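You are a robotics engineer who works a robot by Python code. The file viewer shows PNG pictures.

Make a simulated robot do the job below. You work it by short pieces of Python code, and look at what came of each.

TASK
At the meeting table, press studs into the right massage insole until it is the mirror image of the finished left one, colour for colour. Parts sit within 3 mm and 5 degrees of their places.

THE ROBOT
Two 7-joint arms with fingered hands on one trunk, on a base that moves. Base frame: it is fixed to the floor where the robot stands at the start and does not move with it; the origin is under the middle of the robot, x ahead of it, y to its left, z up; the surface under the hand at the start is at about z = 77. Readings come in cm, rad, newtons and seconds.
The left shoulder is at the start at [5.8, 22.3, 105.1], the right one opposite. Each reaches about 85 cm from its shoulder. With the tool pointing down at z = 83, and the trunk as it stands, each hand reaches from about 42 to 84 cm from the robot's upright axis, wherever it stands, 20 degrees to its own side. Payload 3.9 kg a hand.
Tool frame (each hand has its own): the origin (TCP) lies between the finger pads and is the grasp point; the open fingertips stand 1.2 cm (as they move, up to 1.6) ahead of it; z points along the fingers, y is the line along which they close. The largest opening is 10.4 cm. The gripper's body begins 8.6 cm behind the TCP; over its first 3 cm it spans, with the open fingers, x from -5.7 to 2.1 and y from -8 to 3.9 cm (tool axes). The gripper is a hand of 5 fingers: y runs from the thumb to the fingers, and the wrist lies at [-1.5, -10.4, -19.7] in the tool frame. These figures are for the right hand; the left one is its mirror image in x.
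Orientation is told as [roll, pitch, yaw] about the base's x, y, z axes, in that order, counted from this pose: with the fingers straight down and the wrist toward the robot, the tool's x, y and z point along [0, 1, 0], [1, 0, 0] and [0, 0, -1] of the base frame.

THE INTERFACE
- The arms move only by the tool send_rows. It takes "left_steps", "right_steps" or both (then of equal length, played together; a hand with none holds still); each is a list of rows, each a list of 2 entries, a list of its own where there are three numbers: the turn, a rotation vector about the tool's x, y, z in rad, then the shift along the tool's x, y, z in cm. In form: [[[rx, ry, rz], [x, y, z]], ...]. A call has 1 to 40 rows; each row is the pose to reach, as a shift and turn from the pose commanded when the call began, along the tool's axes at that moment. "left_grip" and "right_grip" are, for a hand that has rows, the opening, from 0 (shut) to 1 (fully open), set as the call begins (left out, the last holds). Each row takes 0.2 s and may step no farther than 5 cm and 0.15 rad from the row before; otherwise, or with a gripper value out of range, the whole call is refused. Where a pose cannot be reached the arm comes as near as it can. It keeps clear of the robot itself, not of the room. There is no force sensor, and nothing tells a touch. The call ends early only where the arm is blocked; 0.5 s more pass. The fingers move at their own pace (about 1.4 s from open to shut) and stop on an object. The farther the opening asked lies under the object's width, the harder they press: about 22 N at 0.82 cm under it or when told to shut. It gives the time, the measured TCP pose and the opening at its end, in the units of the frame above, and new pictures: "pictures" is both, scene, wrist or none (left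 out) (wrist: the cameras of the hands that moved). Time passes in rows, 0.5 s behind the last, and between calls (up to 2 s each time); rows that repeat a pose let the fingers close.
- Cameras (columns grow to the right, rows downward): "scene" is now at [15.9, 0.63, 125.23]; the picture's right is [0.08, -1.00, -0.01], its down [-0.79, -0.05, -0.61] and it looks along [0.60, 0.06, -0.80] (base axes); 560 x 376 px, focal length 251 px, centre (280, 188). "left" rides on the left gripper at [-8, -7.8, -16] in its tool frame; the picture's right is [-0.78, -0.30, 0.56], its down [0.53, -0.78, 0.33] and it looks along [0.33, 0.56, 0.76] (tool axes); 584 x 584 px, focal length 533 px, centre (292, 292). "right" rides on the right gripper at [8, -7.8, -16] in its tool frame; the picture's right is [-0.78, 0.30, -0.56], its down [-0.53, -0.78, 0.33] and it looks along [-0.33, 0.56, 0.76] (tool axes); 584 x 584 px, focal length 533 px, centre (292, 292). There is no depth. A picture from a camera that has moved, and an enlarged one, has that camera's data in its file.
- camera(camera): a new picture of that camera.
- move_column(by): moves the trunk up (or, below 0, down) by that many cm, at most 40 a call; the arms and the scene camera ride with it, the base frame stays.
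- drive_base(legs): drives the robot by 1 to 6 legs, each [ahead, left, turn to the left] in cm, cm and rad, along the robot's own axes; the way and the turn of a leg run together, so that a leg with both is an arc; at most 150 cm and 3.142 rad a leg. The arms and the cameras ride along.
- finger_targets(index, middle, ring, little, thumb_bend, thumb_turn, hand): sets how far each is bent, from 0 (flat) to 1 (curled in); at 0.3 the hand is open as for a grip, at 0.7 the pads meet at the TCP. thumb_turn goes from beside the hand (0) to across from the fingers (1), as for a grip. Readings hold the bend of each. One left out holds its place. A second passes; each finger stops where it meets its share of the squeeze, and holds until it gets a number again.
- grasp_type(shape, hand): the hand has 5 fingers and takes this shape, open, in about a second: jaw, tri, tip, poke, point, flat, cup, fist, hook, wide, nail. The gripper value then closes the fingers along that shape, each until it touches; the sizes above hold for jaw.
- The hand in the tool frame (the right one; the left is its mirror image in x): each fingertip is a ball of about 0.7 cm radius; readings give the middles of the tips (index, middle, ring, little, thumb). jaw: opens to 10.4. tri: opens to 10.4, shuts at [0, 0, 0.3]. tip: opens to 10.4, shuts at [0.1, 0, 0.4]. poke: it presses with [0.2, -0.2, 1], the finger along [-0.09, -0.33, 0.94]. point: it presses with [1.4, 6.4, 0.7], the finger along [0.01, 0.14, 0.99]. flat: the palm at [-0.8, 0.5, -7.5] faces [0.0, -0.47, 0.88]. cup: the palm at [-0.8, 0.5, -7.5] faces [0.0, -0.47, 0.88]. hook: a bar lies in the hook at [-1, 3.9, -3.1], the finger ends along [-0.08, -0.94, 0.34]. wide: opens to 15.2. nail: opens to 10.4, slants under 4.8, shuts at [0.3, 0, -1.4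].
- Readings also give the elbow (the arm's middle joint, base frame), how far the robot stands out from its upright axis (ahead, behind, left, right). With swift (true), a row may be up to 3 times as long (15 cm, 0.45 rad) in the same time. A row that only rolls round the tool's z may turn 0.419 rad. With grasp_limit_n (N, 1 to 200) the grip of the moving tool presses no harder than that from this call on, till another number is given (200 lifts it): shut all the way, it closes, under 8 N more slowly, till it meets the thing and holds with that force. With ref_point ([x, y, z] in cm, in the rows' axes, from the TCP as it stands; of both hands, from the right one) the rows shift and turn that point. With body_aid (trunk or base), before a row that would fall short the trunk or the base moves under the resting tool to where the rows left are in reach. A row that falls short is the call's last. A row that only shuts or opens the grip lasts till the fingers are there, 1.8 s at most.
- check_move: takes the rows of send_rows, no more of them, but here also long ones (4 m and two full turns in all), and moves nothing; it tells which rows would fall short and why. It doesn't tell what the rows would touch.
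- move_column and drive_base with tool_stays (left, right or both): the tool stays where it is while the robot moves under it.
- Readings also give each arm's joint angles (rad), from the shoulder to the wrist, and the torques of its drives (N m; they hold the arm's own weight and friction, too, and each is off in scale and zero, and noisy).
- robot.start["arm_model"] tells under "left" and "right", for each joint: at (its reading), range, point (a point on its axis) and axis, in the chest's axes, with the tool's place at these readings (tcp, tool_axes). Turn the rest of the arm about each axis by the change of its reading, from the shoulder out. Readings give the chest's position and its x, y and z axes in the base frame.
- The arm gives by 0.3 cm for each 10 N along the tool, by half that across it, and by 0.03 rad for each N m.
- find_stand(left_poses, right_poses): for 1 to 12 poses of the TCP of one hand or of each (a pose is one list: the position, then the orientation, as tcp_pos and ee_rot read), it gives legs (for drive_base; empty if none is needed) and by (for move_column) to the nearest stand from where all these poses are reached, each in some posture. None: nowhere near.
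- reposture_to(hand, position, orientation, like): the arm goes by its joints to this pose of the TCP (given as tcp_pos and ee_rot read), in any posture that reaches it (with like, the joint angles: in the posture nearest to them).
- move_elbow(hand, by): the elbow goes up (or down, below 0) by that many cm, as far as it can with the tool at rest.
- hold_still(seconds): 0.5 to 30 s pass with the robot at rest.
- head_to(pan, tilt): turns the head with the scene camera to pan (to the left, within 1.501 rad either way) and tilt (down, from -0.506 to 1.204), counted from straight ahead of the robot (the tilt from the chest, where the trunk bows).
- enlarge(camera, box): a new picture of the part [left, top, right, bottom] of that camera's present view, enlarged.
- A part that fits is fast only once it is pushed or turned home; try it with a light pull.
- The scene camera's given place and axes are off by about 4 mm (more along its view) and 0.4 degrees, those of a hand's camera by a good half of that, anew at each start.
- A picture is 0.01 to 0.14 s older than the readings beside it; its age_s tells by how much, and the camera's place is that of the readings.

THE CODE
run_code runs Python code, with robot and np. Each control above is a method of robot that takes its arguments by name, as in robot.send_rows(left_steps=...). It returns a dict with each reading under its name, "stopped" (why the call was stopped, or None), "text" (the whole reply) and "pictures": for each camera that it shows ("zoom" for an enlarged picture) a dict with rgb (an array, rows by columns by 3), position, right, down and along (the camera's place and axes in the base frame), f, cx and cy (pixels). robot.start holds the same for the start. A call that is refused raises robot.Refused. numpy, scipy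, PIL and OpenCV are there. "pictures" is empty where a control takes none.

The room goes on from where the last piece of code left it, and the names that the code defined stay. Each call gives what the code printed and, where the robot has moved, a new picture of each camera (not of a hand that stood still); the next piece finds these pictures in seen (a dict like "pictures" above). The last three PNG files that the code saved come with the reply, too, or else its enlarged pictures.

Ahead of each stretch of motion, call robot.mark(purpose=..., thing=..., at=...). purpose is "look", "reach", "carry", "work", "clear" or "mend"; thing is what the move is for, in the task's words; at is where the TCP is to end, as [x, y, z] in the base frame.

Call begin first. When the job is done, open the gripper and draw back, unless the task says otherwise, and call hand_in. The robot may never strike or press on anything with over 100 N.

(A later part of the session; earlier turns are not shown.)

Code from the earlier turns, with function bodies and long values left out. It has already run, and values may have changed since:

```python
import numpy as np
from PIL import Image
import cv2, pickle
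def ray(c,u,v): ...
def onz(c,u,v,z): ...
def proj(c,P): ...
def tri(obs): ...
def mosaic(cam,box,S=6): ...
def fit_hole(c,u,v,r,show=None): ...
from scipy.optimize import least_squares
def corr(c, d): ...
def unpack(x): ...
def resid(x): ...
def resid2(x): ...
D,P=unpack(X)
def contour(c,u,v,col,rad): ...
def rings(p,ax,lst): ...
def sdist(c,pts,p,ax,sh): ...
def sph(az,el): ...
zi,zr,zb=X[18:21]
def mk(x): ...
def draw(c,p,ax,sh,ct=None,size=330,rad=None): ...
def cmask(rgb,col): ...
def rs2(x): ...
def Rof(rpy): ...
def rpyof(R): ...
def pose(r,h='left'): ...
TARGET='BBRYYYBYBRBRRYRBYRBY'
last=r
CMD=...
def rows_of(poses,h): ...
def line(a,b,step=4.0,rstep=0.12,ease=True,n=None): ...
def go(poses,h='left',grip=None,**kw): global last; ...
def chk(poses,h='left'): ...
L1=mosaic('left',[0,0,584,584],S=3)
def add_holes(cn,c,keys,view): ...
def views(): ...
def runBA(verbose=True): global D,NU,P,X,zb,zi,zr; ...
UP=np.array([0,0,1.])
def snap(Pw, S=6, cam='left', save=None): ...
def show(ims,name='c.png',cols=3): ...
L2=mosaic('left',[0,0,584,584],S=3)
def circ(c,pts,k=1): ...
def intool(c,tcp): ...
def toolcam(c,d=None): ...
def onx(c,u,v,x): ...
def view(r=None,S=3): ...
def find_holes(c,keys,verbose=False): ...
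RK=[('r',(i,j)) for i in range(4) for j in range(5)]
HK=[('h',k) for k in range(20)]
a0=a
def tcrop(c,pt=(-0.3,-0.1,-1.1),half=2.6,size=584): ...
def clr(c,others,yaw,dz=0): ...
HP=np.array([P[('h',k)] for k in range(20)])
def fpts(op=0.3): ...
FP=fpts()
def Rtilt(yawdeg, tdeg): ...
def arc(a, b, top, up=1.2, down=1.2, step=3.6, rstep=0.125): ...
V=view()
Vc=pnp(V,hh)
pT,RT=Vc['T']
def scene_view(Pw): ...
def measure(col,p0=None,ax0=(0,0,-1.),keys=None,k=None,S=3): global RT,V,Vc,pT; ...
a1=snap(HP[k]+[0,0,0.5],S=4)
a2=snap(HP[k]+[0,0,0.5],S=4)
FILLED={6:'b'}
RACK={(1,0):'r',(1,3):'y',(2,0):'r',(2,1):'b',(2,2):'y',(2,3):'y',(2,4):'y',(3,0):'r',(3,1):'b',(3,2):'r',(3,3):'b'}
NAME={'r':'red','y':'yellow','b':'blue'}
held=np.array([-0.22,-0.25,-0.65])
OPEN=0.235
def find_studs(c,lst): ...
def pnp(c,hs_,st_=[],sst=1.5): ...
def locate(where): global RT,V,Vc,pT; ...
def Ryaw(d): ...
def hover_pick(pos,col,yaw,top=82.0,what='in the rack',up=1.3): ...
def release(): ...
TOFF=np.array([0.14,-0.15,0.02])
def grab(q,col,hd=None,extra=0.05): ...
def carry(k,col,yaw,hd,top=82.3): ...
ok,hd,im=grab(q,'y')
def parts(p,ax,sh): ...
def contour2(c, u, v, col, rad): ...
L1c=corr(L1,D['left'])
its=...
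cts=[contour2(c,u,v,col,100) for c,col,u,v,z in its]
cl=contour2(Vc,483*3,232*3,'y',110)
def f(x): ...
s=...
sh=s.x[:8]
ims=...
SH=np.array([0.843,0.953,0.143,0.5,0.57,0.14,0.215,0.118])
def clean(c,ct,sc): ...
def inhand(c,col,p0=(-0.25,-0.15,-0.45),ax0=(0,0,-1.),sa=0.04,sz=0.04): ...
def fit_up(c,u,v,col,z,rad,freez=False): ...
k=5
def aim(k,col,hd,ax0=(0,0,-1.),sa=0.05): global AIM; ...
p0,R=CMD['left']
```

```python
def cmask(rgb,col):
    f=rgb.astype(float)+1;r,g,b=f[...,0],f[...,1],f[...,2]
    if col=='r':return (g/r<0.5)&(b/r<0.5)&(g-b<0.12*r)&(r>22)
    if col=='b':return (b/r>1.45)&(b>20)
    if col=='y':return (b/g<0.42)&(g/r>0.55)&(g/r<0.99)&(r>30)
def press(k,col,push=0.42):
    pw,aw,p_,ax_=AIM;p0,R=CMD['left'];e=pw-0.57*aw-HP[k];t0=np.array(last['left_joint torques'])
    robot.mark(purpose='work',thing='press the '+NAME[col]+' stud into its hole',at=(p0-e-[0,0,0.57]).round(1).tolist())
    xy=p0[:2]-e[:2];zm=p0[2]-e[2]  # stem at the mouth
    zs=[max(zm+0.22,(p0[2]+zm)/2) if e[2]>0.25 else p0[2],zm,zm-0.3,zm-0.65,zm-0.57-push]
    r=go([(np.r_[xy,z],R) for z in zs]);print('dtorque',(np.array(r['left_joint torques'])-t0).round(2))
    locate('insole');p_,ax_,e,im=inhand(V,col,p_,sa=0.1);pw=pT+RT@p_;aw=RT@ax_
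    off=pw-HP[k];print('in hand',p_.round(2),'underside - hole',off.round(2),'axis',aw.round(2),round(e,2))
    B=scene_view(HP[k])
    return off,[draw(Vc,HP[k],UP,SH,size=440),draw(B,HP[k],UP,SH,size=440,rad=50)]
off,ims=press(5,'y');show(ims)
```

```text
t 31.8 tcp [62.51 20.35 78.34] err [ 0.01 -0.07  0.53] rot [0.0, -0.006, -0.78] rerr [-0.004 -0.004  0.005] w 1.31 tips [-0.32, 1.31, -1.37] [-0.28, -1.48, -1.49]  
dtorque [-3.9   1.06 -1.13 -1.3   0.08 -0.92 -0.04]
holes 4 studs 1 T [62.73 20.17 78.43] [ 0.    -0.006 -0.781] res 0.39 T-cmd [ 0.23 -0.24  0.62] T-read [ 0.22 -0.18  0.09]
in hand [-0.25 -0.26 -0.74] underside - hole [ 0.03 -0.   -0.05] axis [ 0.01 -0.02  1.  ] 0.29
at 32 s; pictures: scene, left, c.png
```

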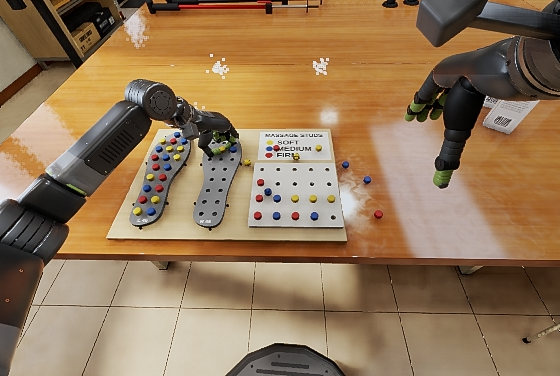

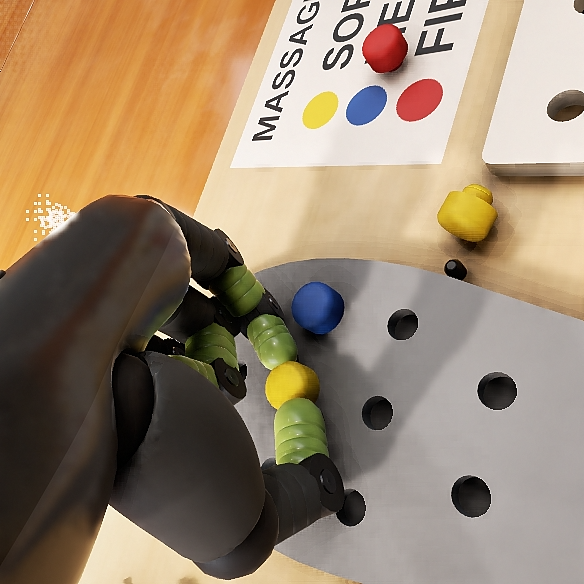

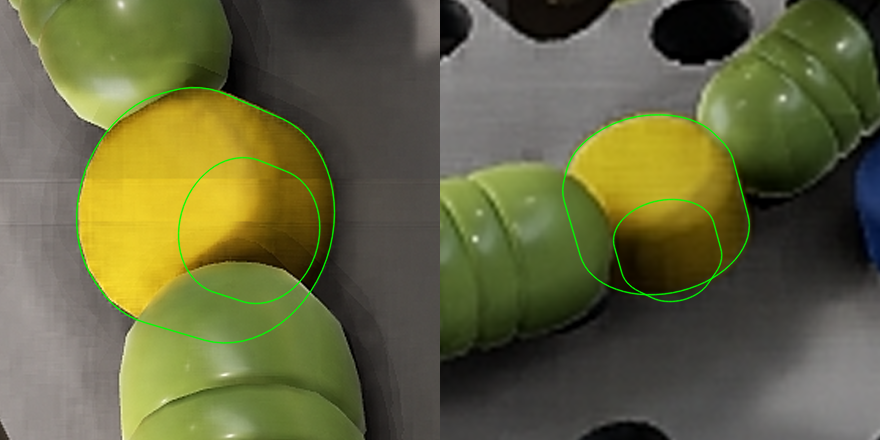

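```python
FILLED[5]='y'
def release():
    p0,R=CMD['left']
    robot.mark(purpose='clear',thing='let go of the pressed stud',at=(p0+[0,0,1.6]).round(1).tolist())
    r=go([(p0+[0,0,0.25],R),(p0+[0,0,0.4],R)],grip=OPEN)
    assert r['left_gripper_width']>2.1
UD=np.array([49.1,6.75,zr])
FPO=fpts(0.6)
def clr_o(c,others,yaw):
    global FP
    keep=FP;FP=FPO;v=clr(c,others,np.radians(yaw));FP=keep;return v
def best_src(col,yawp,need=0.35):
    best=None
    for s_,c in RACK.items():
        if c!=col:continue
        oth=[P[('r',j)] for j in RACK if j!=s_]
        for y in range(-90,31,2):
            cl=min(clr_o(P[('r',s_)],oth,y),clr_o(P[('r',s_)],[UD],y)-0.2 if UD is not None else 9)
            cost=abs(y-yawp)+300*max(0,need-cl)
            if best is None or cost<best[0]:best=(cost,s_,y,round(float(cl),2))
    print('source',best);return best[1],best[2]
def hover_pick(pos,col,yaw,top=82.0,what='in the rack',up=1.3,hd=None,hov=1.5):
    R=Ryaw(yaw);tcp=np.asarray(pos)-R@(held if hd is None else hd)
    robot.mark(purpose='reach',thing=NAME[col]+' stud '+what,at=tcp.round(1).tolist())
    return go(arc(CMD['left'],(tcp+[0,0,hov]-TOFF,R),top=top,up=up,down=0))
TOFF=np.array([0.17,-0.17,0.12]);held=np.array([-0.24,-0.26,-0.67])
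def fetch(k,yawp,src=None,yaw=None):
    global hd,ims
    col=TARGET[k].lower()
    if src is None: src,yaw=best_src(col,yawp)
    hover_pick(P[('r',src)],col,yaw);locate('rack')
    pr=P[('r',src)];sc=Vc['f']/np.dot(pr-Vc['position'],Vc['along'])
    q,e,ct=fit_up(Vc,*proj(Vc,pr+[0,0,.45]),col,zr,1.5*sc);print('stud-hole',(q-pr).round(2),round(e,2))
    ims=[draw(Vc,q,UP,SH,ct,size=440)]
    if np.linalg.norm(q-pr)>0.15 or e>0.8: show(ims);raise RuntimeError('check stud')
    ok,hd,im=grab(q,col,extra=0.0);ims.append(im);del RACK[src]
    if not ok: show(ims);raise RuntimeError('check grasp')
    ims+=carry(k,col,yawp,hd);show(ims,cols=4)
def carry(k,col,yaw,hd,top=82.3):
    R=Ryaw(yaw);tcp=HP[k]-R@hd
    robot.mark(purpose='carry',thing=NAME[col]+' stud to its hole in the right insole',at=tcp.round(1).tolist())
    go(arc(CMD['left'],(tcp+[0,0,0.92]-TOFF,R),top=top,up=0.8,down=1.0))
    return aim(k,col,hd)
release();fetch(8,-63)
```

```text
t 32.7 tcp [62.49 20.47 78.46] err [-0.01  0.05  0.25] rot [-0.002, -0.002, -0.782] rerr [-0.003 -0.     0.003] w 2.13 tips [-0.24, 1.72, -1.39] [-0.27, -1.92, -1.49]  
source (5, (2, 1), -58, 0.44)
t 35.1 tcp [47.96  4.95 79.91] err [0.14 0.11 0.15] rot [0.005, -0.002, -1.014] rerr [ 0.001 -0.005 -0.002] w 2.47 tips [-0.25, 2.0, -1.45] [-0.29, -1.94, -1.44]  
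holes 4 studs 3 T [47.98  4.72 79.89] [ 4.000e-03  1.000e-03 -1.014e+00] res 0.42 T-cmd [ 0.16 -0.12  0.13] T-read [ 0.02 -0.23 -0.02]
stud-hole [-0.01 -0.    0.  ] 0.2
delta [ 0.   -0.05 -1.51]
t 36.2 tcp [47.95  4.61 78.3 ] err [ 0.12 -0.17  0.05] rot [0.003, 0.0, -1.015] rerr [ 0.002 -0.003 -0.003] w 2.47 tips [-0.25, 2.0, -1.45] [-0.29, -1.94, -1.44]  
t 37.6 tcp [47.96  4.62 78.33] err [ 0.13 -0.16  0.08] rot [0.003, -0.001, -1.013] rerr [ 0.001 -0.003 -0.001] w 1.39 tips [-0.33, 1.15, -1.34] [-0.28, -1.67, -1.65]  
[12.42, 2.03, 4.88, 3.63, -0.13, 1.2, 0.17]
in hand [-0.15 -0.43 -0.7 ] [ 0.024  0.003 -1.   ] 0.29
t 39.8 tcp [59.43 19.87 79.25] err [ 0.01  0.05 -0.07] rot [-0.001, -0.004, -1.102] rerr [-0.004 -0.001 -0.002] w 1.06 tips [-0.38, 1.14, -1.29] [-0.21, -1.64, -1.51]  
holes 5 studs 0 T [59.61 19.63 79.28] [-1.000e-03 -1.000e-03 -1.101e+00] res 0.42 T-cmd [ 0.19 -0.19 -0.04] T-read [ 0.18 -0.24  0.03]
in hand [-0.15 -0.39 -0.62] [ 0.053  0.058 -0.997] 0.21 | stem tip - hole [ 0.   -0.04  0.11] axis [ 0.07 -0.03  1.  ]
at 40 s; pictures: scene, left, c.png
```

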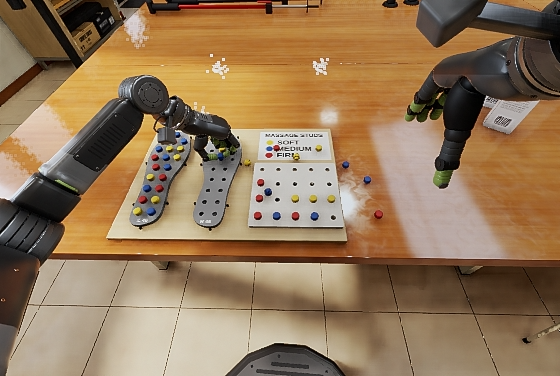

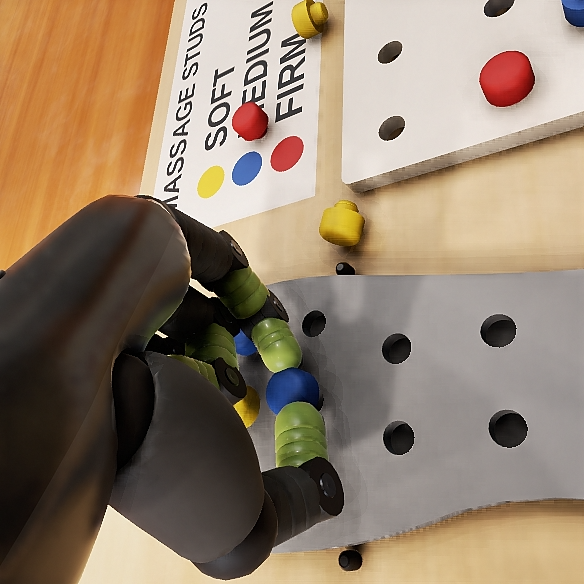

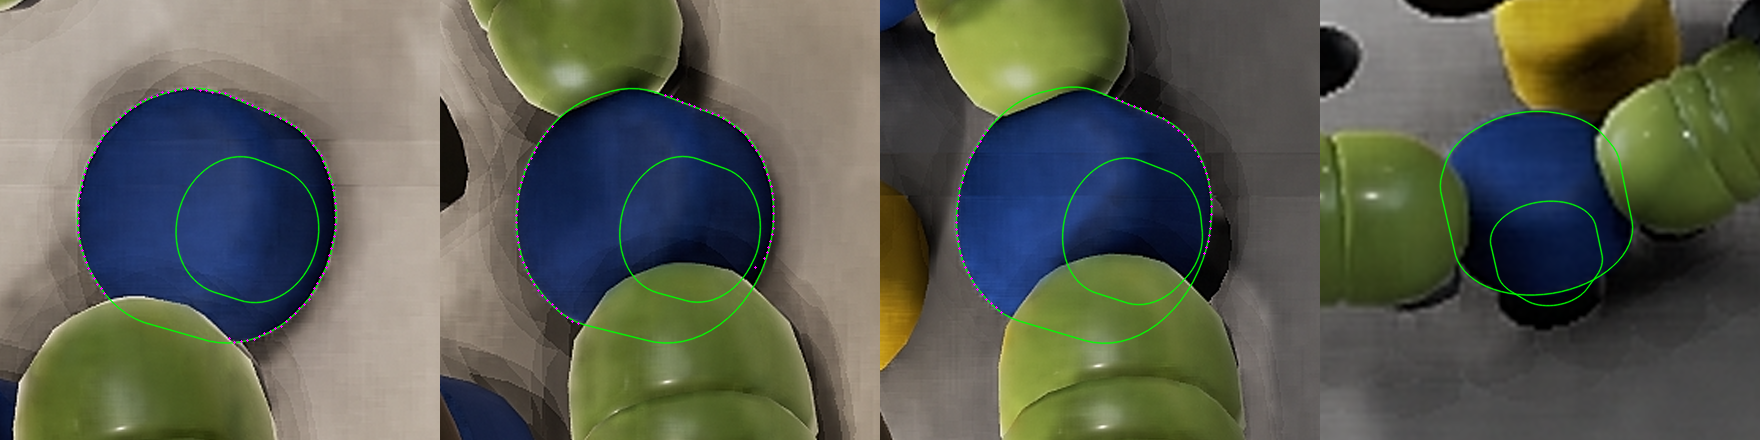

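```python
def carry(k,col,yaw,hd,top=82.3):
    R=Ryaw(yaw);tcp=HP[k]-R@hd
    robot.mark(purpose='carry',thing=NAME[col]+' stud to its hole in the right insole',at=tcp.round(1).tolist())
    go(arc(CMD['left'],(tcp+[0,0,0.98]-TOFF,R),top=top,up=0.8,down=1.0))
    return aim(k,col,hd)
def seat(k):
    col=TARGET[k].lower();off,ims=press(k,col);show(ims,'seat.png')
    if not(abs(off[2])<0.13 and np.hypot(*off[:2])<0.13): raise RuntimeError('not seated')
    FILLED[k]=col;release()
seat(8);fetch(9,-45)
```

```text
t 41.1 tcp [59.52 19.97 78.43] err [0.11 0.1  0.21] rot [0.002, -0.007, -1.101] rerr [-0.005 -0.005 -0.001] w 1.06 tips [-0.38, 1.14, -1.29] [-0.21, -1.64, -1.51]  
dtorque [-1.85 -1.12 -1.38 -1.51 -0.09 -0.15 -0.14]
holes 4 studs 0 T [59.56 19.67 78.56] [ 1.000e-03 -5.000e-03 -1.099e+00] res 0.62 T-cmd [ 0.14 -0.2   0.34] T-read [ 0.04 -0.3   0.13]
in hand [-0.13 -0.38 -0.64] underside - hole [ 0.01 -0.02 -0.03] axis [ 0.03 -0.01  1.  ] 0.23
t 42.0 tcp [59.43 19.85 78.69] err [ 0.02 -0.02  0.07] rot [-0.003, -0.003, -1.102] rerr [-0.004  0.001 -0.002] w 2.01 tips [-0.29, 1.67, -1.4] [-0.17, -2.14, -1.38]  
Traceback (most recent call last):
  File "code39", line 11, in <module>
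    seat(8);fetch(9,-45)
    ~~~~^^^
  File "code39", line 10, in seat
    FILLED[k]=col;release()
                  ~~~~~~~^^
  File "code38", line 7, in release
    assert r['left_gripper_width']>2.1
           ^^^^^^^^^^^^^^^^^^^^^^^^^^^
AssertionError
at 42 s; pictures: scene, left, seat.png
```

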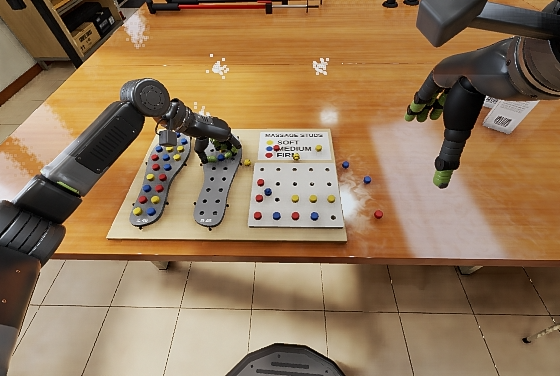

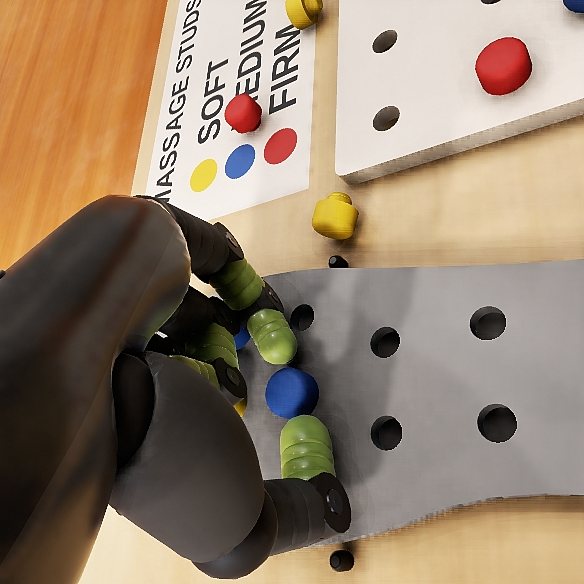

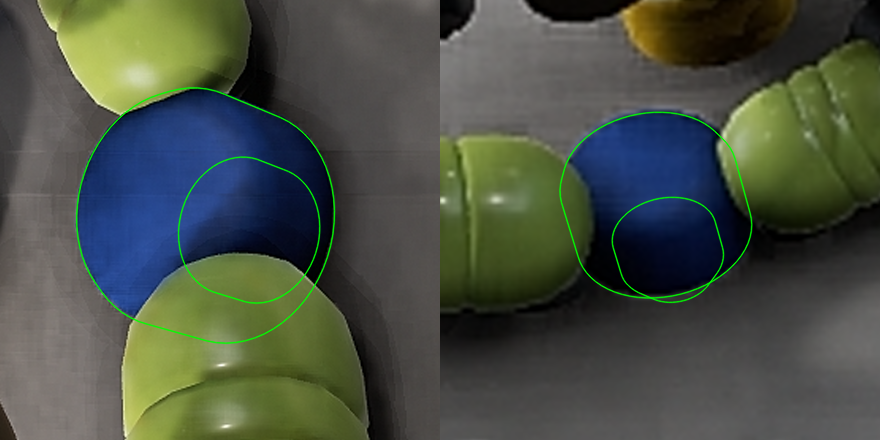

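```python
robot.mark(purpose='work',thing='light pull on the blue stud to try it',at=[59.5,19.9,79.0])
p0,R=CMD['left']
r=go([(p0+[0,0,-0.08],R)],grip=0.0,grasp_limit_n=5);t0=np.array(r['left_joint torques'])
a1=robot.enlarge(camera='left',box=[230,190,530,490])['pictures']['zoom'];b1=robot.enlarge(camera='scene',box=[185,125,278,187])['pictures']['zoom']
r=go([(p0+[0,0,0.2],R),(p0+[0,0,0.45],R)]);print(np.array(r['left_joint torques'])-t0)
a2=robot.enlarge(camera='left',box=[230,190,530,490])['pictures']['zoom'];b2=robot.enlarge(camera='scene',box=[185,125,278,187])['pictures']['zoom']
show([a1['rgb'],a2['rgb'],b1['rgb'],b2['rgb']],cols=2)
```

```text
t 43.3 tcp [59.41 19.87 78.72] err [-0.    0.    0.18] rot [-0.002, -0.004, -1.098] rerr [-0.004 -0.     0.002] w 1.19 tips [-0.3, 1.2, -1.28] [-0.33, -1.53, -1.56]  
t 44.1 tcp [59.35 19.83 79.2 ] err [-0.06 -0.04  0.13] rot [-0.003, -0.002, -1.102] rerr [-0.003  0.002 -0.002] w 1.16 tips [-0.3, 1.2, -1.28] [-0.33, -1.53, -1.56]  
[ 1.    1.    0.48  0.68  0.09 -0.11 -0.01]
at 44 s; pictures: scene, left, c.png
```

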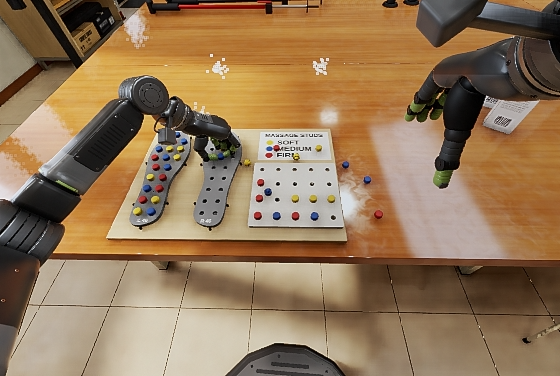

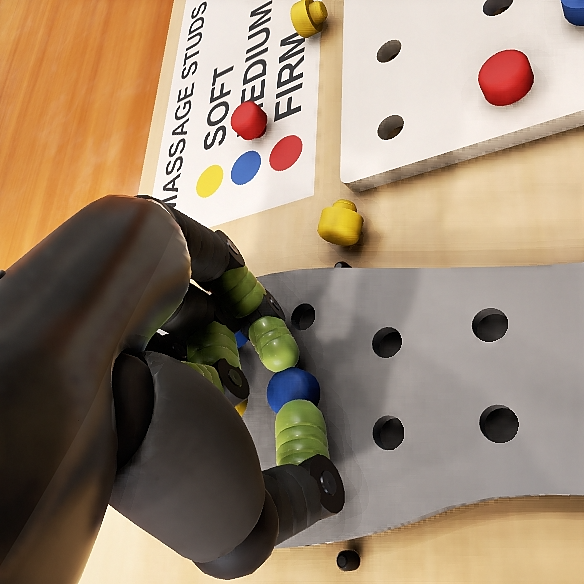

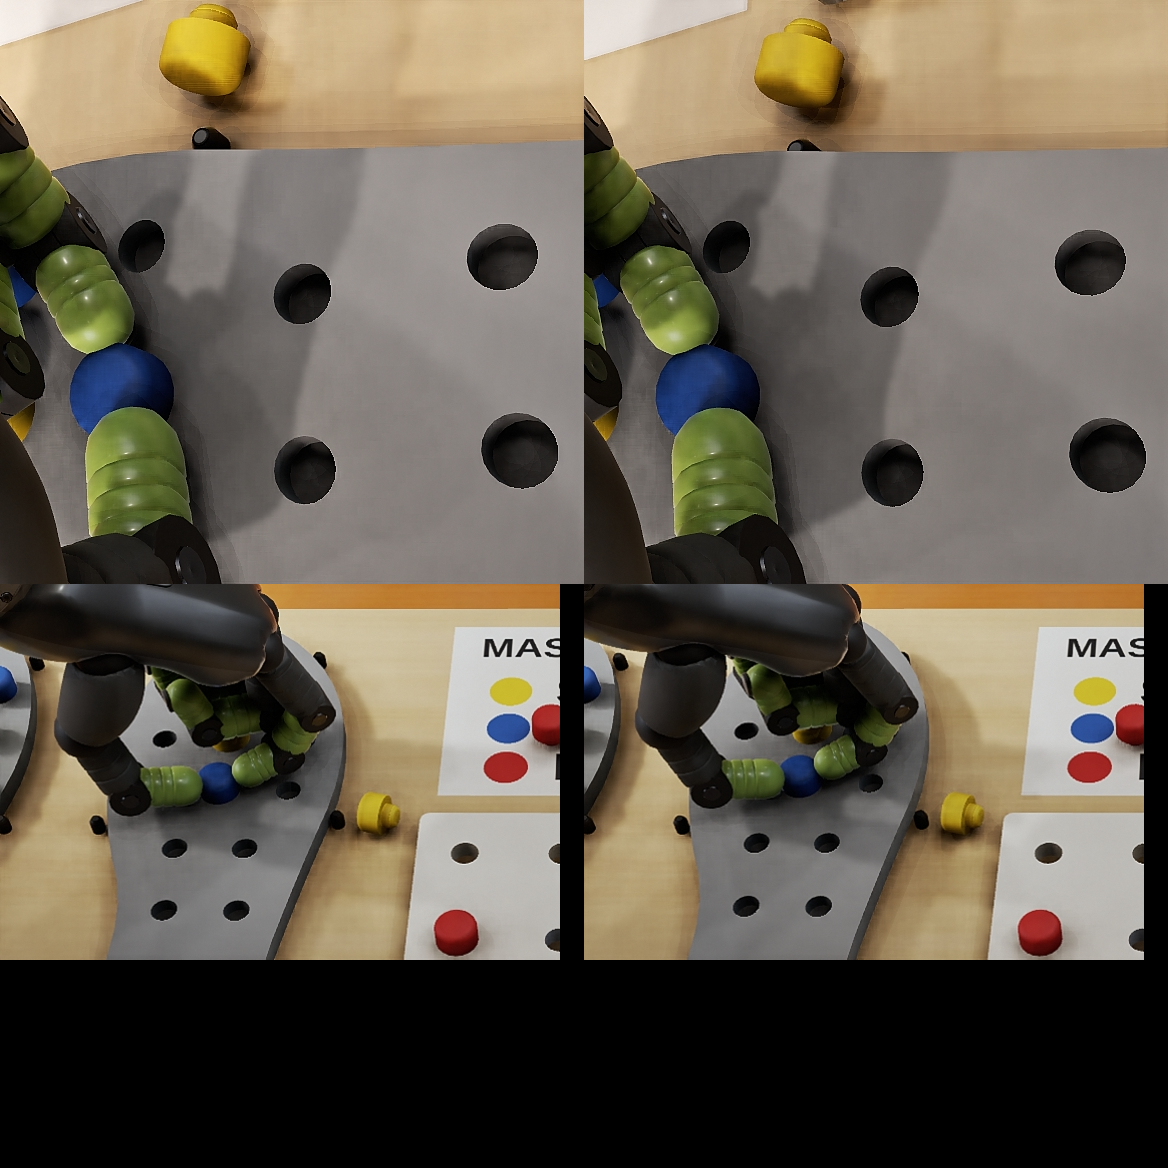

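```python
def release():
    p0,R=CMD['left']
    robot.mark(purpose='clear',thing='let go of the pressed stud',at=(p0+[0,0,1.6]).round(1).tolist())
    r=go([(p0+[0,0,0.25],R),(p0+[0,0,0.45],R)],grip=OPEN)
    assert r['left_gripper_width']>1.75
r=go([(p0+[0,0,0.1],R),(p0+[0,0,-0.35],R)])
release();fetch(9,-45)
```

```text
t 44.9 tcp [59.53 19.86 78.73] err [ 0.12 -0.01  0.46] rot [0.001, -0.006, -1.1] rerr [-0.005 -0.004 -0.   ] w 1.18 tips [-0.3, 1.2, -1.28] [-0.33, -1.53, -1.56]  
t 45.7 tcp [59.57 19.89 78.76] err [0.16 0.02 0.04] rot [-0.002, -0.001, -1.103] rerr [-0.002  0.001 -0.003] w 2.04 tips [-0.3, 1.66, -1.3] [-0.3, -1.83, -1.51]  
source (1, (1, 0), -46, 1.76)
t 48.1 tcp [52.19  9.26 79.7 ] err [ 0.05  0.15 -0.06] rot [0.006, -0.003, -0.804] rerr [ 0.002 -0.006 -0.001] w 2.47 tips [-0.15, 2.05, -1.45] [-0.34, -2.01, -1.48]  
holes 8 studs 3 T [52.25  9.02 79.77] [ 0.005 -0.    -0.804] res 0.31 T-cmd [ 0.1  -0.08  0.01] T-read [ 0.06 -0.24  0.07]
stud-hole [-0. -0.  0.] 0.28
delta [ 0.06 -0.09 -1.39]
t 49.4 tcp [52.2   8.96 78.41] err [-0.   -0.06  0.04] rot [0.006, -0.003, -0.804] rerr [ 0.002 -0.006 -0.001] w 2.47 tips [-0.15, 2.05, -1.45] [-0.34, -2.01, -1.48]  
t 50.8 tcp [52.19  8.97 78.43] err [-0.01 -0.05  0.06] rot [0.006, -0.003, -0.804] rerr [ 0.002 -0.006 -0.001] w 1.21 tips [-0.31, 1.25, -1.35] [-0.35, -1.47, -1.43]  
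[13.31, 2.06, 5.1, 3.77, -0.15, 1.16, 0.17]
in hand [-0.25 -0.27 -0.59] [ 0.011  0.012 -1.   ] 0.24
t 52.7 tcp [59.76 17.41 79.47] err [ 0.17  0.17 -0.02] rot [0.002, 0.0, -0.786] rerr [ 0.001 -0.001 -0.001] w 1.15 tips [-0.31, 1.25, -1.35] [-0.35, -1.47, -1.43]  
holes 3 studs 0 T [59.59 17.34 79.53] [ 0.002  0.001 -0.786] res 0.52 T-cmd [0.   0.09 0.04] T-read [-0.17 -0.07  0.06]
in hand [-0.26 -0.26 -0.56] [ 0.007  0.024 -1.   ] 0.27 | stem tip - hole [-0.18  0.25  0.3 ] axis [ 0.02 -0.01  1.  ]
at 53 s; pictures: scene, left, c.png
```

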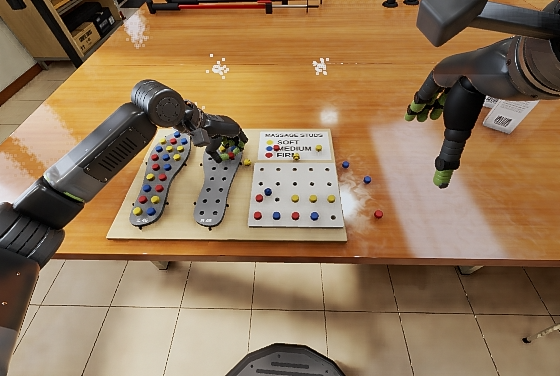

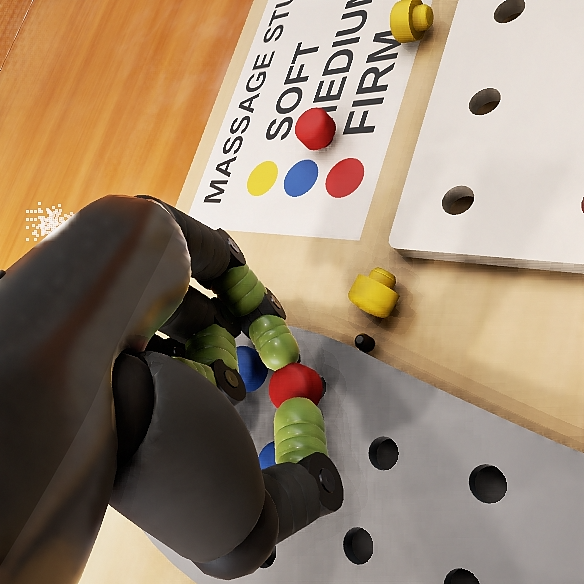

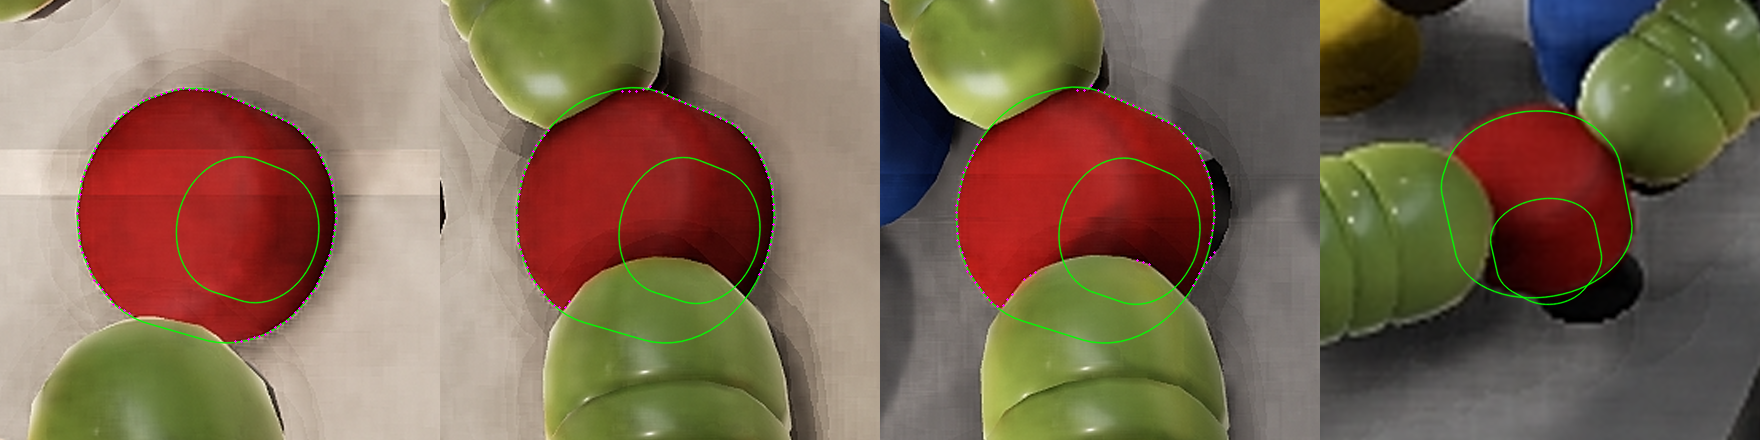

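```python
def scene_all():
    c=mosaic('scene',[100,120,396,250]);b=corr(c,D['scene']);out={}
    for k in HK+RK:
        uv=proj(b,P[k]);rh=0.522 if k[0]=='h' else 0.572;rad=rh*b['f']/np.dot(P[k]-b['position'],b['along'])*0.85
        try:q,e,pts=fit_hole(b,*uv,rad)
        except Exception:continue
        w=np.array([onz(b,*t,P[k][2])[:2] for t in pts]);A=np.c_[2*w,np.ones(len(w))];s2=np.linalg.lstsq(A,(w**2).sum(1),rcond=None)[0]
        rr_=np.sqrt(s2[2]+s2[0]**2+s2[1]**2);sd=np.std(np.linalg.norm(w-s2[:2],axis=1))
        if sd<0.02 and abs(rr_-rh)<0.04:out[k]=(s2[:2]-P[k][:2])
    return b,out
b,out=scene_all()
for k_,v in out.items():print(k_,v.round(2))
Image.fromarray(b['rgb']).save('S1.png')
cc=corr(V,D['left'])
for k_,uv in find_holes(V,HK+RK):print('hand',k_,(onz(Vc,*uv,P[k_][2])-P[k_]).round(2))
```

```text
('h', 7) [ 0.04 -0.11]
('h', 10) [ 0.05 -0.12]
('h', 11) [ 0.04 -0.12]
('h', 12) [ 0.04 -0.11]
('h', 13) [ 0.05 -0.11]
('h', 14) [ 0.04 -0.11]
('h', 15) [ 0.04 -0.11]
('h', 16) [ 0.05 -0.11]
('h', 17) [ 0.05 -0.11]
('h', 18) [ 0.05 -0.11]
('h', 19) [ 0.05 -0.11]
('r', (0, 0)) [-0.01 -0.01]
('r', (0, 1)) [-0.01 -0.01]
('r', (0, 2)) [-0.   -0.01]
('r', (0, 3)) [ 0.   -0.01]
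('r', (0, 4)) [ 0.01 -0.01]
('r', (1, 0)) [-0.01 -0.01]
('r', (1, 1)) [-0.01 -0.01]
('r', (1, 2)) [-0.   -0.01]
('r', (1, 3)) [ 0.   -0.01]
('r', (1, 4)) [ 0.01 -0.01]
('r', (2, 1)) [-0.01 -0.02]
('r', (3, 4)) [ 0.01 -0.02]
hand ('h', 10) [-0. -0.  0.]
hand ('h', 11) [-0. -0.  0.]
hand ('h', 13) [0. 0. 0.]
hand ('r', (0, 0)) [-0.09  0.06  0.  ]
hand ('r', (0, 1)) [-0.08  0.05  0.  ]
at 53 s; pictures: S1.png
```

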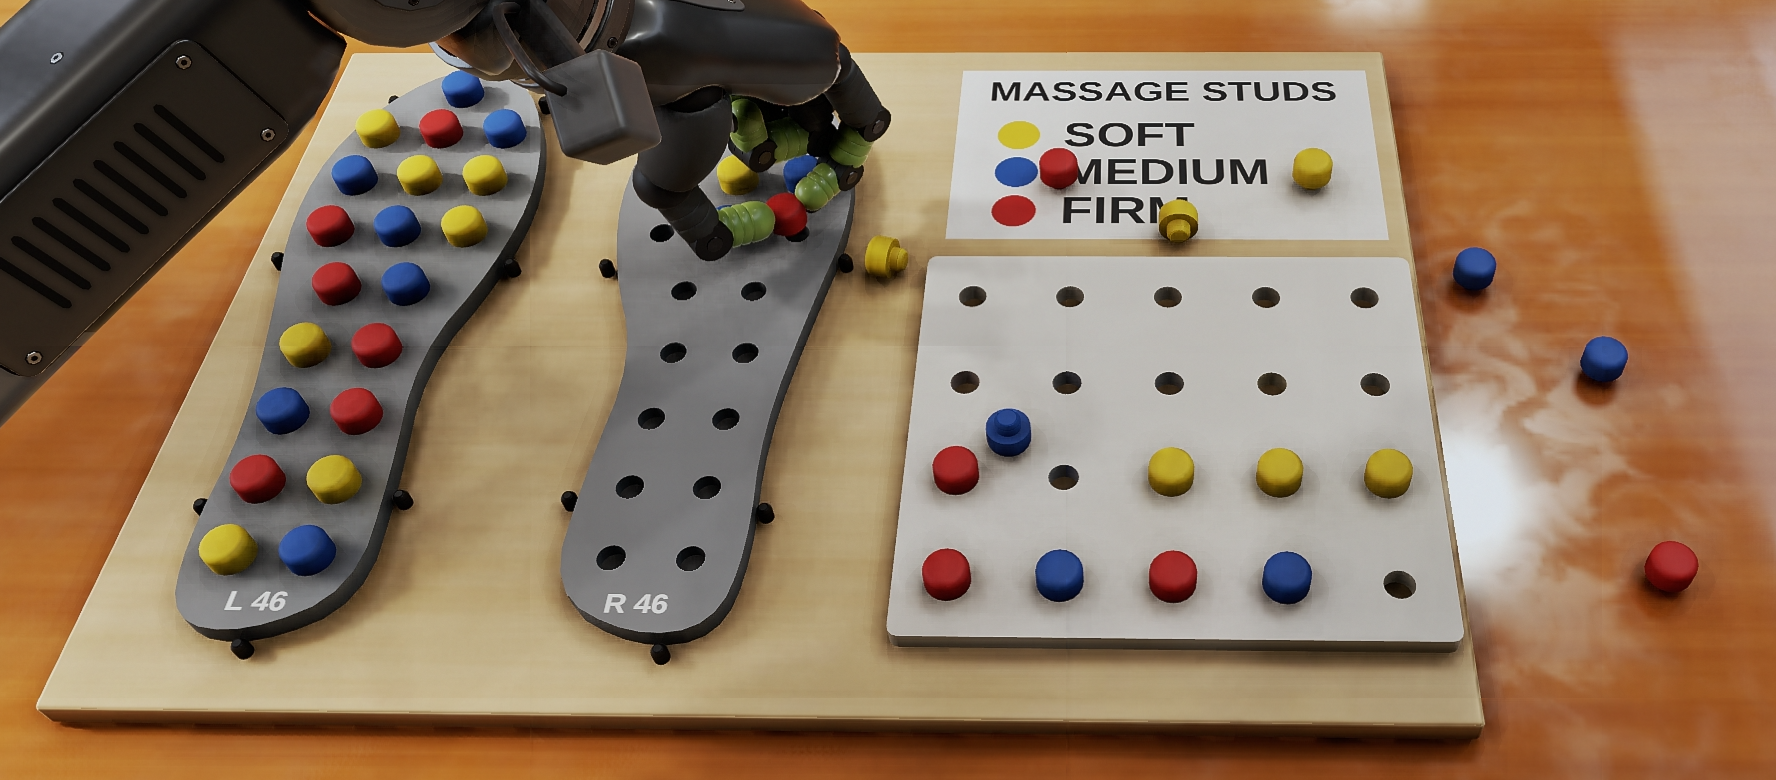

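```python
def shift_insole(d):
    global HP
    for k in range(20):P[('h',k)]=P[('h',k)]+np.r_[d,0]
    HP=np.array([P[('h',k)] for k in range(20)])
def seat(k,push=0.5):
    global AIM
    col=TARGET[k].lower()
    for it in range(2):
        pw,aw,p_,ax_=AIM;e=pw-0.57*aw-HP[k]
        if np.hypot(*e[:2])<(0.15 if it==0 else 0.13) and e[2]<0.5:break
        p0,R=CMD['left'];go([(p0-e+[0,0,min(e[2],0.2)],R)]);aim(k,col,p_)
    off,ims=press(k,col,push);show(ims,'seat.png')
    if not(abs(off[2])<0.13 and np.hypot(*off[:2])<0.13): raise RuntimeError('not seated')
    FILLED[k]=col;release()
seat(9);shift_insole([0.05,-0.1]);fetch(11,-51)
```

```text
t 53.3 tcp [60.   16.99 79.47] err [0.23 0.   0.07] rot [0.004, 0.0, -0.789] rerr [ 0.003 -0.003 -0.004] w 1.15 tips [-0.31, 1.25, -1.35] [-0.35, -1.47, -1.43]  
holes 2 studs 0 T [59.81 17.   79.5 ] [ 0.003  0.002 -0.787] res 0.46 T-cmd [0.04 0.01 0.11] T-read [-0.19  0.01  0.03]
in hand [-0.25 -0.25 -0.54] [ 0.001  0.007 -1.   ] 0.25 | stem tip - hole [ 0.06 -0.09  0.26] axis [ 0.01 -0.01  1.  ]
t 54.7 tcp [59.81 17.22 78.46] err [0.1  0.14 0.39] rot [0.004, -0.003, -0.789] rerr [ 0.001 -0.005 -0.004] w 1.21 tips [-0.27, 1.33, -1.36] [-0.35, -1.49, -1.61]  
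dtorque [-1.55 -1.35 -1.28 -1.87 -0.16  0.   -0.07]
holes 3 studs 0 T [59.78 17.1  78.55] [ 0.005 -0.004 -0.788] res 0.63 T-cmd [0.07 0.02 0.48] T-read [-0.03 -0.12  0.09]
in hand [-0.26 -0.24 -0.62] underside - hole [ 0.03 -0.   -0.05] axis [ 0.01 -0.    1.  ] 0.27
t 55.5 tcp [59.81 17.17 78.48] err [ 0.1   0.09 -0.04] rot [0.001, -0.001, -0.789] rerr [-0.    -0.001 -0.004] w 2.04 tips [-0.25, 1.61, -1.33] [-0.28, -1.9, -1.49]  
source (1, (3, 0), -52, 0.78)
t 57.7 tcp [43.25  8.73 80.02] err [0.09 0.07 0.26] rot [0.002, 0.001, -0.909] rerr [ 0.002 -0.001 -0.001] w 2.48 tips [-0.17, 2.06, -1.31] [-0.28, -2.15, -1.54]  
holes 1 studs 0 T [43.3   8.56 79.89] [ 0.002  0.002 -0.905] res 0.22 T-cmd [ 0.14 -0.1   0.13] T-read [ 0.05 -0.17 -0.13]
stud-hole [-0.04 -0.07  0.  ] 0.55
delta [-0.01 -0.14 -1.51]
t 58.5 tcp [43.03  8.6  78.37] err [-0.12  0.08  0.12] rot [0.002, 0.001, -0.909] rerr [ 0.002 -0.001 -0.001] w 2.52 tips [-0.19, 1.89, -1.37] [-0.28, -2.15, -1.54]  
t 59.7 tcp [43.09  8.55 78.21] err [-0.06  0.03 -0.04] rot [0.001, 0.001, -0.909] rerr [ 0.001 -0.    -0.001] w 1.49 tips [-0.41, 1.32, -1.45] [-0.31, -1.5, -1.6]  
[10.21, 2.82, 4.18, 2.91, -0.16, 1.02, 0.15]
in hand [-0.12 -0.2  -0.76] [ 0.013 -0.015 -1.   ] 0.21
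t 61.8 tcp [56.11 18.5  79.26] err [-0.04  0.23 -0.06] rot [0.004, 0.001, -0.893] rerr [ 0.003 -0.002 -0.003] w 1.22 tips [-0.36, 1.33, -1.38] [-0.33, -1.52, -1.47]  
holes 4 studs 0 T [56.17 18.19 79.27] [ 0.004  0.001 -0.891] res 0.66 T-cmd [ 0.02 -0.07 -0.06] T-read [ 0.06 -0.31  0.01]
in hand [-0.16 -0.25 -0.7 ] [ 0.035  0.027 -0.999] 0.23 | stem tip - hole [-0.23  0.11  0.18] axis [ 0.04 -0.    1.  ]
at 62 s; pictures: scene, left, seat.png, c.png
```

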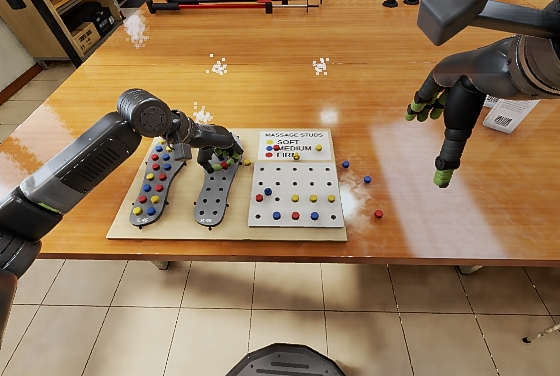

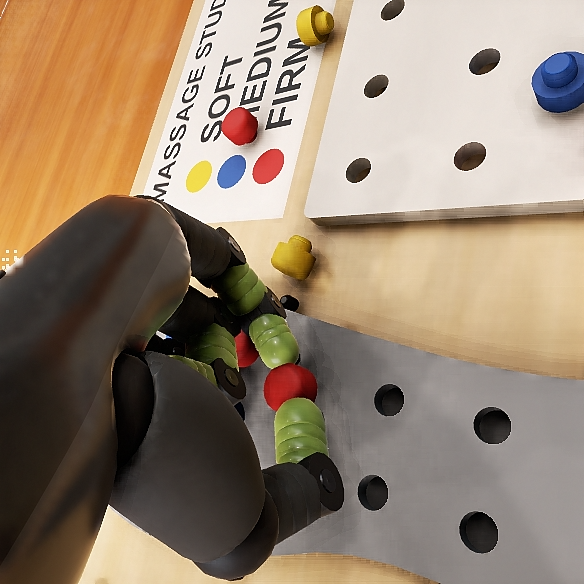

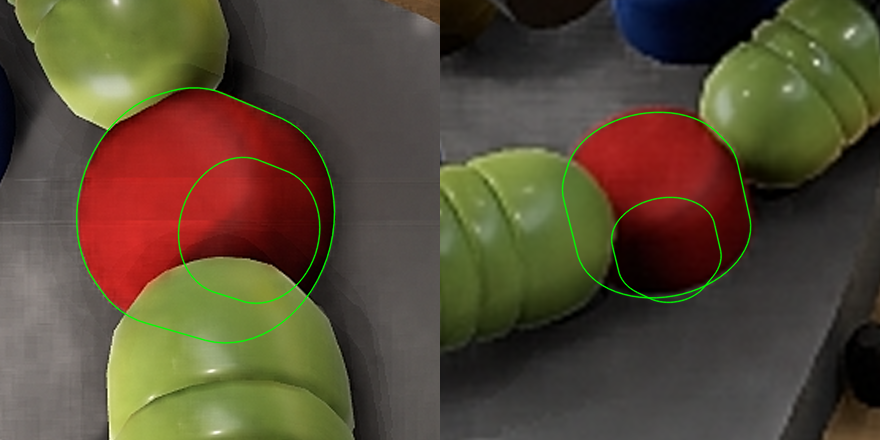

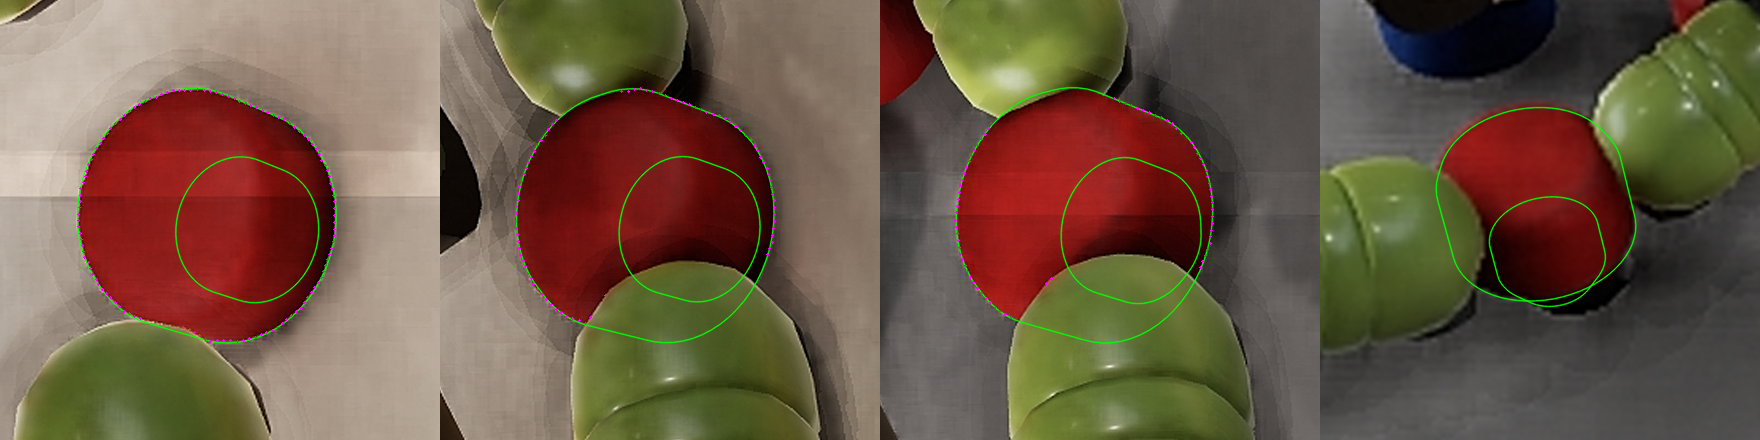

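```python
TOFF=np.array([0.08,-0.1,0.08])
_seat=seat
def seat(k):
    ez=pT[2]-CMD['left'][0][2]
    _seat(k,push=float(np.clip(0.45+0.6*(0.3-ez),0.45,0.65)))
seat(11);fetch(10,12)
```

```text
t 62.4 tcp [56.52 18.25 79.22] err [ 0.14  0.1  -0.1 ] rot [0.004, 0.001, -0.893] rerr [ 0.003 -0.002 -0.003] w 1.22 tips [-0.36, 1.33, -1.38] [-0.33, -1.52, -1.47]  
holes 4 studs 0 T [56.5  17.99 79.25] [ 0.004 -0.002 -0.891] res 0.69 T-cmd [ 0.12 -0.16 -0.07] T-read [-0.02 -0.26  0.03]
in hand [-0.14 -0.24 -0.68] [ 0.033  0.019 -0.999] 0.19 | stem tip - hole [ 0.12 -0.1   0.14] axis [0.03 0.01 1.  ]
t 63.0 tcp [56.26 18.37 79.29] err [ 0.01  0.12 -0.03] rot [0.004, -0.001, -0.893] rerr [ 0.002 -0.004 -0.003] w 1.22 tips [-0.36, 1.33, -1.38] [-0.33, -1.52, -1.47]  
holes 4 studs 0 T [56.36 18.1  79.33] [ 0.005 -0.001 -0.891] res 0.55 T-cmd [ 0.11 -0.15  0.01] T-read [ 0.1  -0.27  0.04]
in hand [-0.14 -0.23 -0.67] [ 0.033  0.007 -0.999] 0.18 | stem tip - hole [0.   0.   0.21] axis [0.03 0.01 1.  ]
t 64.4 tcp [56.27 18.42 78.41] err [0.02 0.17 0.52] rot [0.005, -0.007, -0.889] rerr [-0.002 -0.008  0.001] w 1.26 tips [-0.36, 1.33, -1.38] [-0.33, -1.52, -1.47]  
dtorque [-2.28 -0.75 -2.14 -1.93 -0.21 -0.88 -0.07]
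holes 4 studs 0 T [56.39 18.08 78.42] [ 0.004 -0.006 -0.888] res 0.61 T-cmd [ 0.14 -0.17  0.52] T-read [ 0.12 -0.34  0.01]
in hand [-0.14 -0.23 -0.75] underside - hole [ 0.03 -0.01 -0.06] axis [ 0.01 -0.    1.  ] 0.23
t 65.3 tcp [56.27 18.42 78.45] err [0.02 0.17 0.11] rot [0.004, -0.003, -0.89] rerr [ 0.    -0.005  0.   ] w 2.16 tips [-0.46, 1.68, -1.42] [-0.29, -1.87, -1.5]  
source (0, (3, 1), 12, 1.01)
t 68.7 tcp [43.35  4.99 79.83] err [0.06 0.05 0.03] rot [-0.002, -0.005, 0.204] rerr [-0.001 -0.005 -0.005] w 2.42 tips [-0.3, 2.0, -1.23] [-0.3, -2.07, -1.5]  
holes 5 studs 0 T [43.51  5.04 79.85] [ 0.    -0.005  0.207] res 0.42 T-cmd [0.22 0.1  0.05] T-read [0.16 0.05 0.02]
stud-hole [-0.   -0.01  0.  ] 0.27
delta [-0.14 -0.2  -1.47]
t 69.8 tcp [42.99  4.78 78.43] err [-0.16  0.04  0.1 ] rot [-0.001, -0.004, 0.203] rerr [-0.    -0.004 -0.006] w 2.46 tips [-0.3, 2.0, -1.23] [-0.3, -2.07, -1.5]  
t 71.0 tcp [43.04  4.79 78.4 ] err [-0.11  0.05  0.07] rot [-0.001, -0.003, 0.203] rerr [-0.    -0.003 -0.006] w 1.38 tips [-0.25, 1.3, -1.35] [-0.3, -1.47, -1.58]  
[11.47, 0.34, 4.17, 2.9, -0.41, 0.06, 0.19]
in hand [-0.34 -0.2  -0.74] [-0.005 -0.062 -0.998] 0.26
t 73.4 tcp [56.11 21.78 79.51] err [0.11 0.24 0.13] rot [-0.001, -0.003, 0.203] rerr [-0.    -0.003 -0.006] w 1.15 tips [-0.35, 1.32, -1.3] [-0.32, -1.58, -1.49]  
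holes 6 studs 4 T [56.09 21.69 79.48] [-0.002 -0.003  0.208] res 0.97 T-cmd [0.09 0.15 0.1 ] T-read [-0.02 -0.09 -0.03]
in hand [-0.4  -0.25 -0.69] [ 0.006 -0.013 -1.   ] 0.23 | stem tip - hole [-0.03  0.19  0.38] axis [-0.02  0.    1.  ]
at 73 s; pictures: scene, left, seat.png, c.png
```

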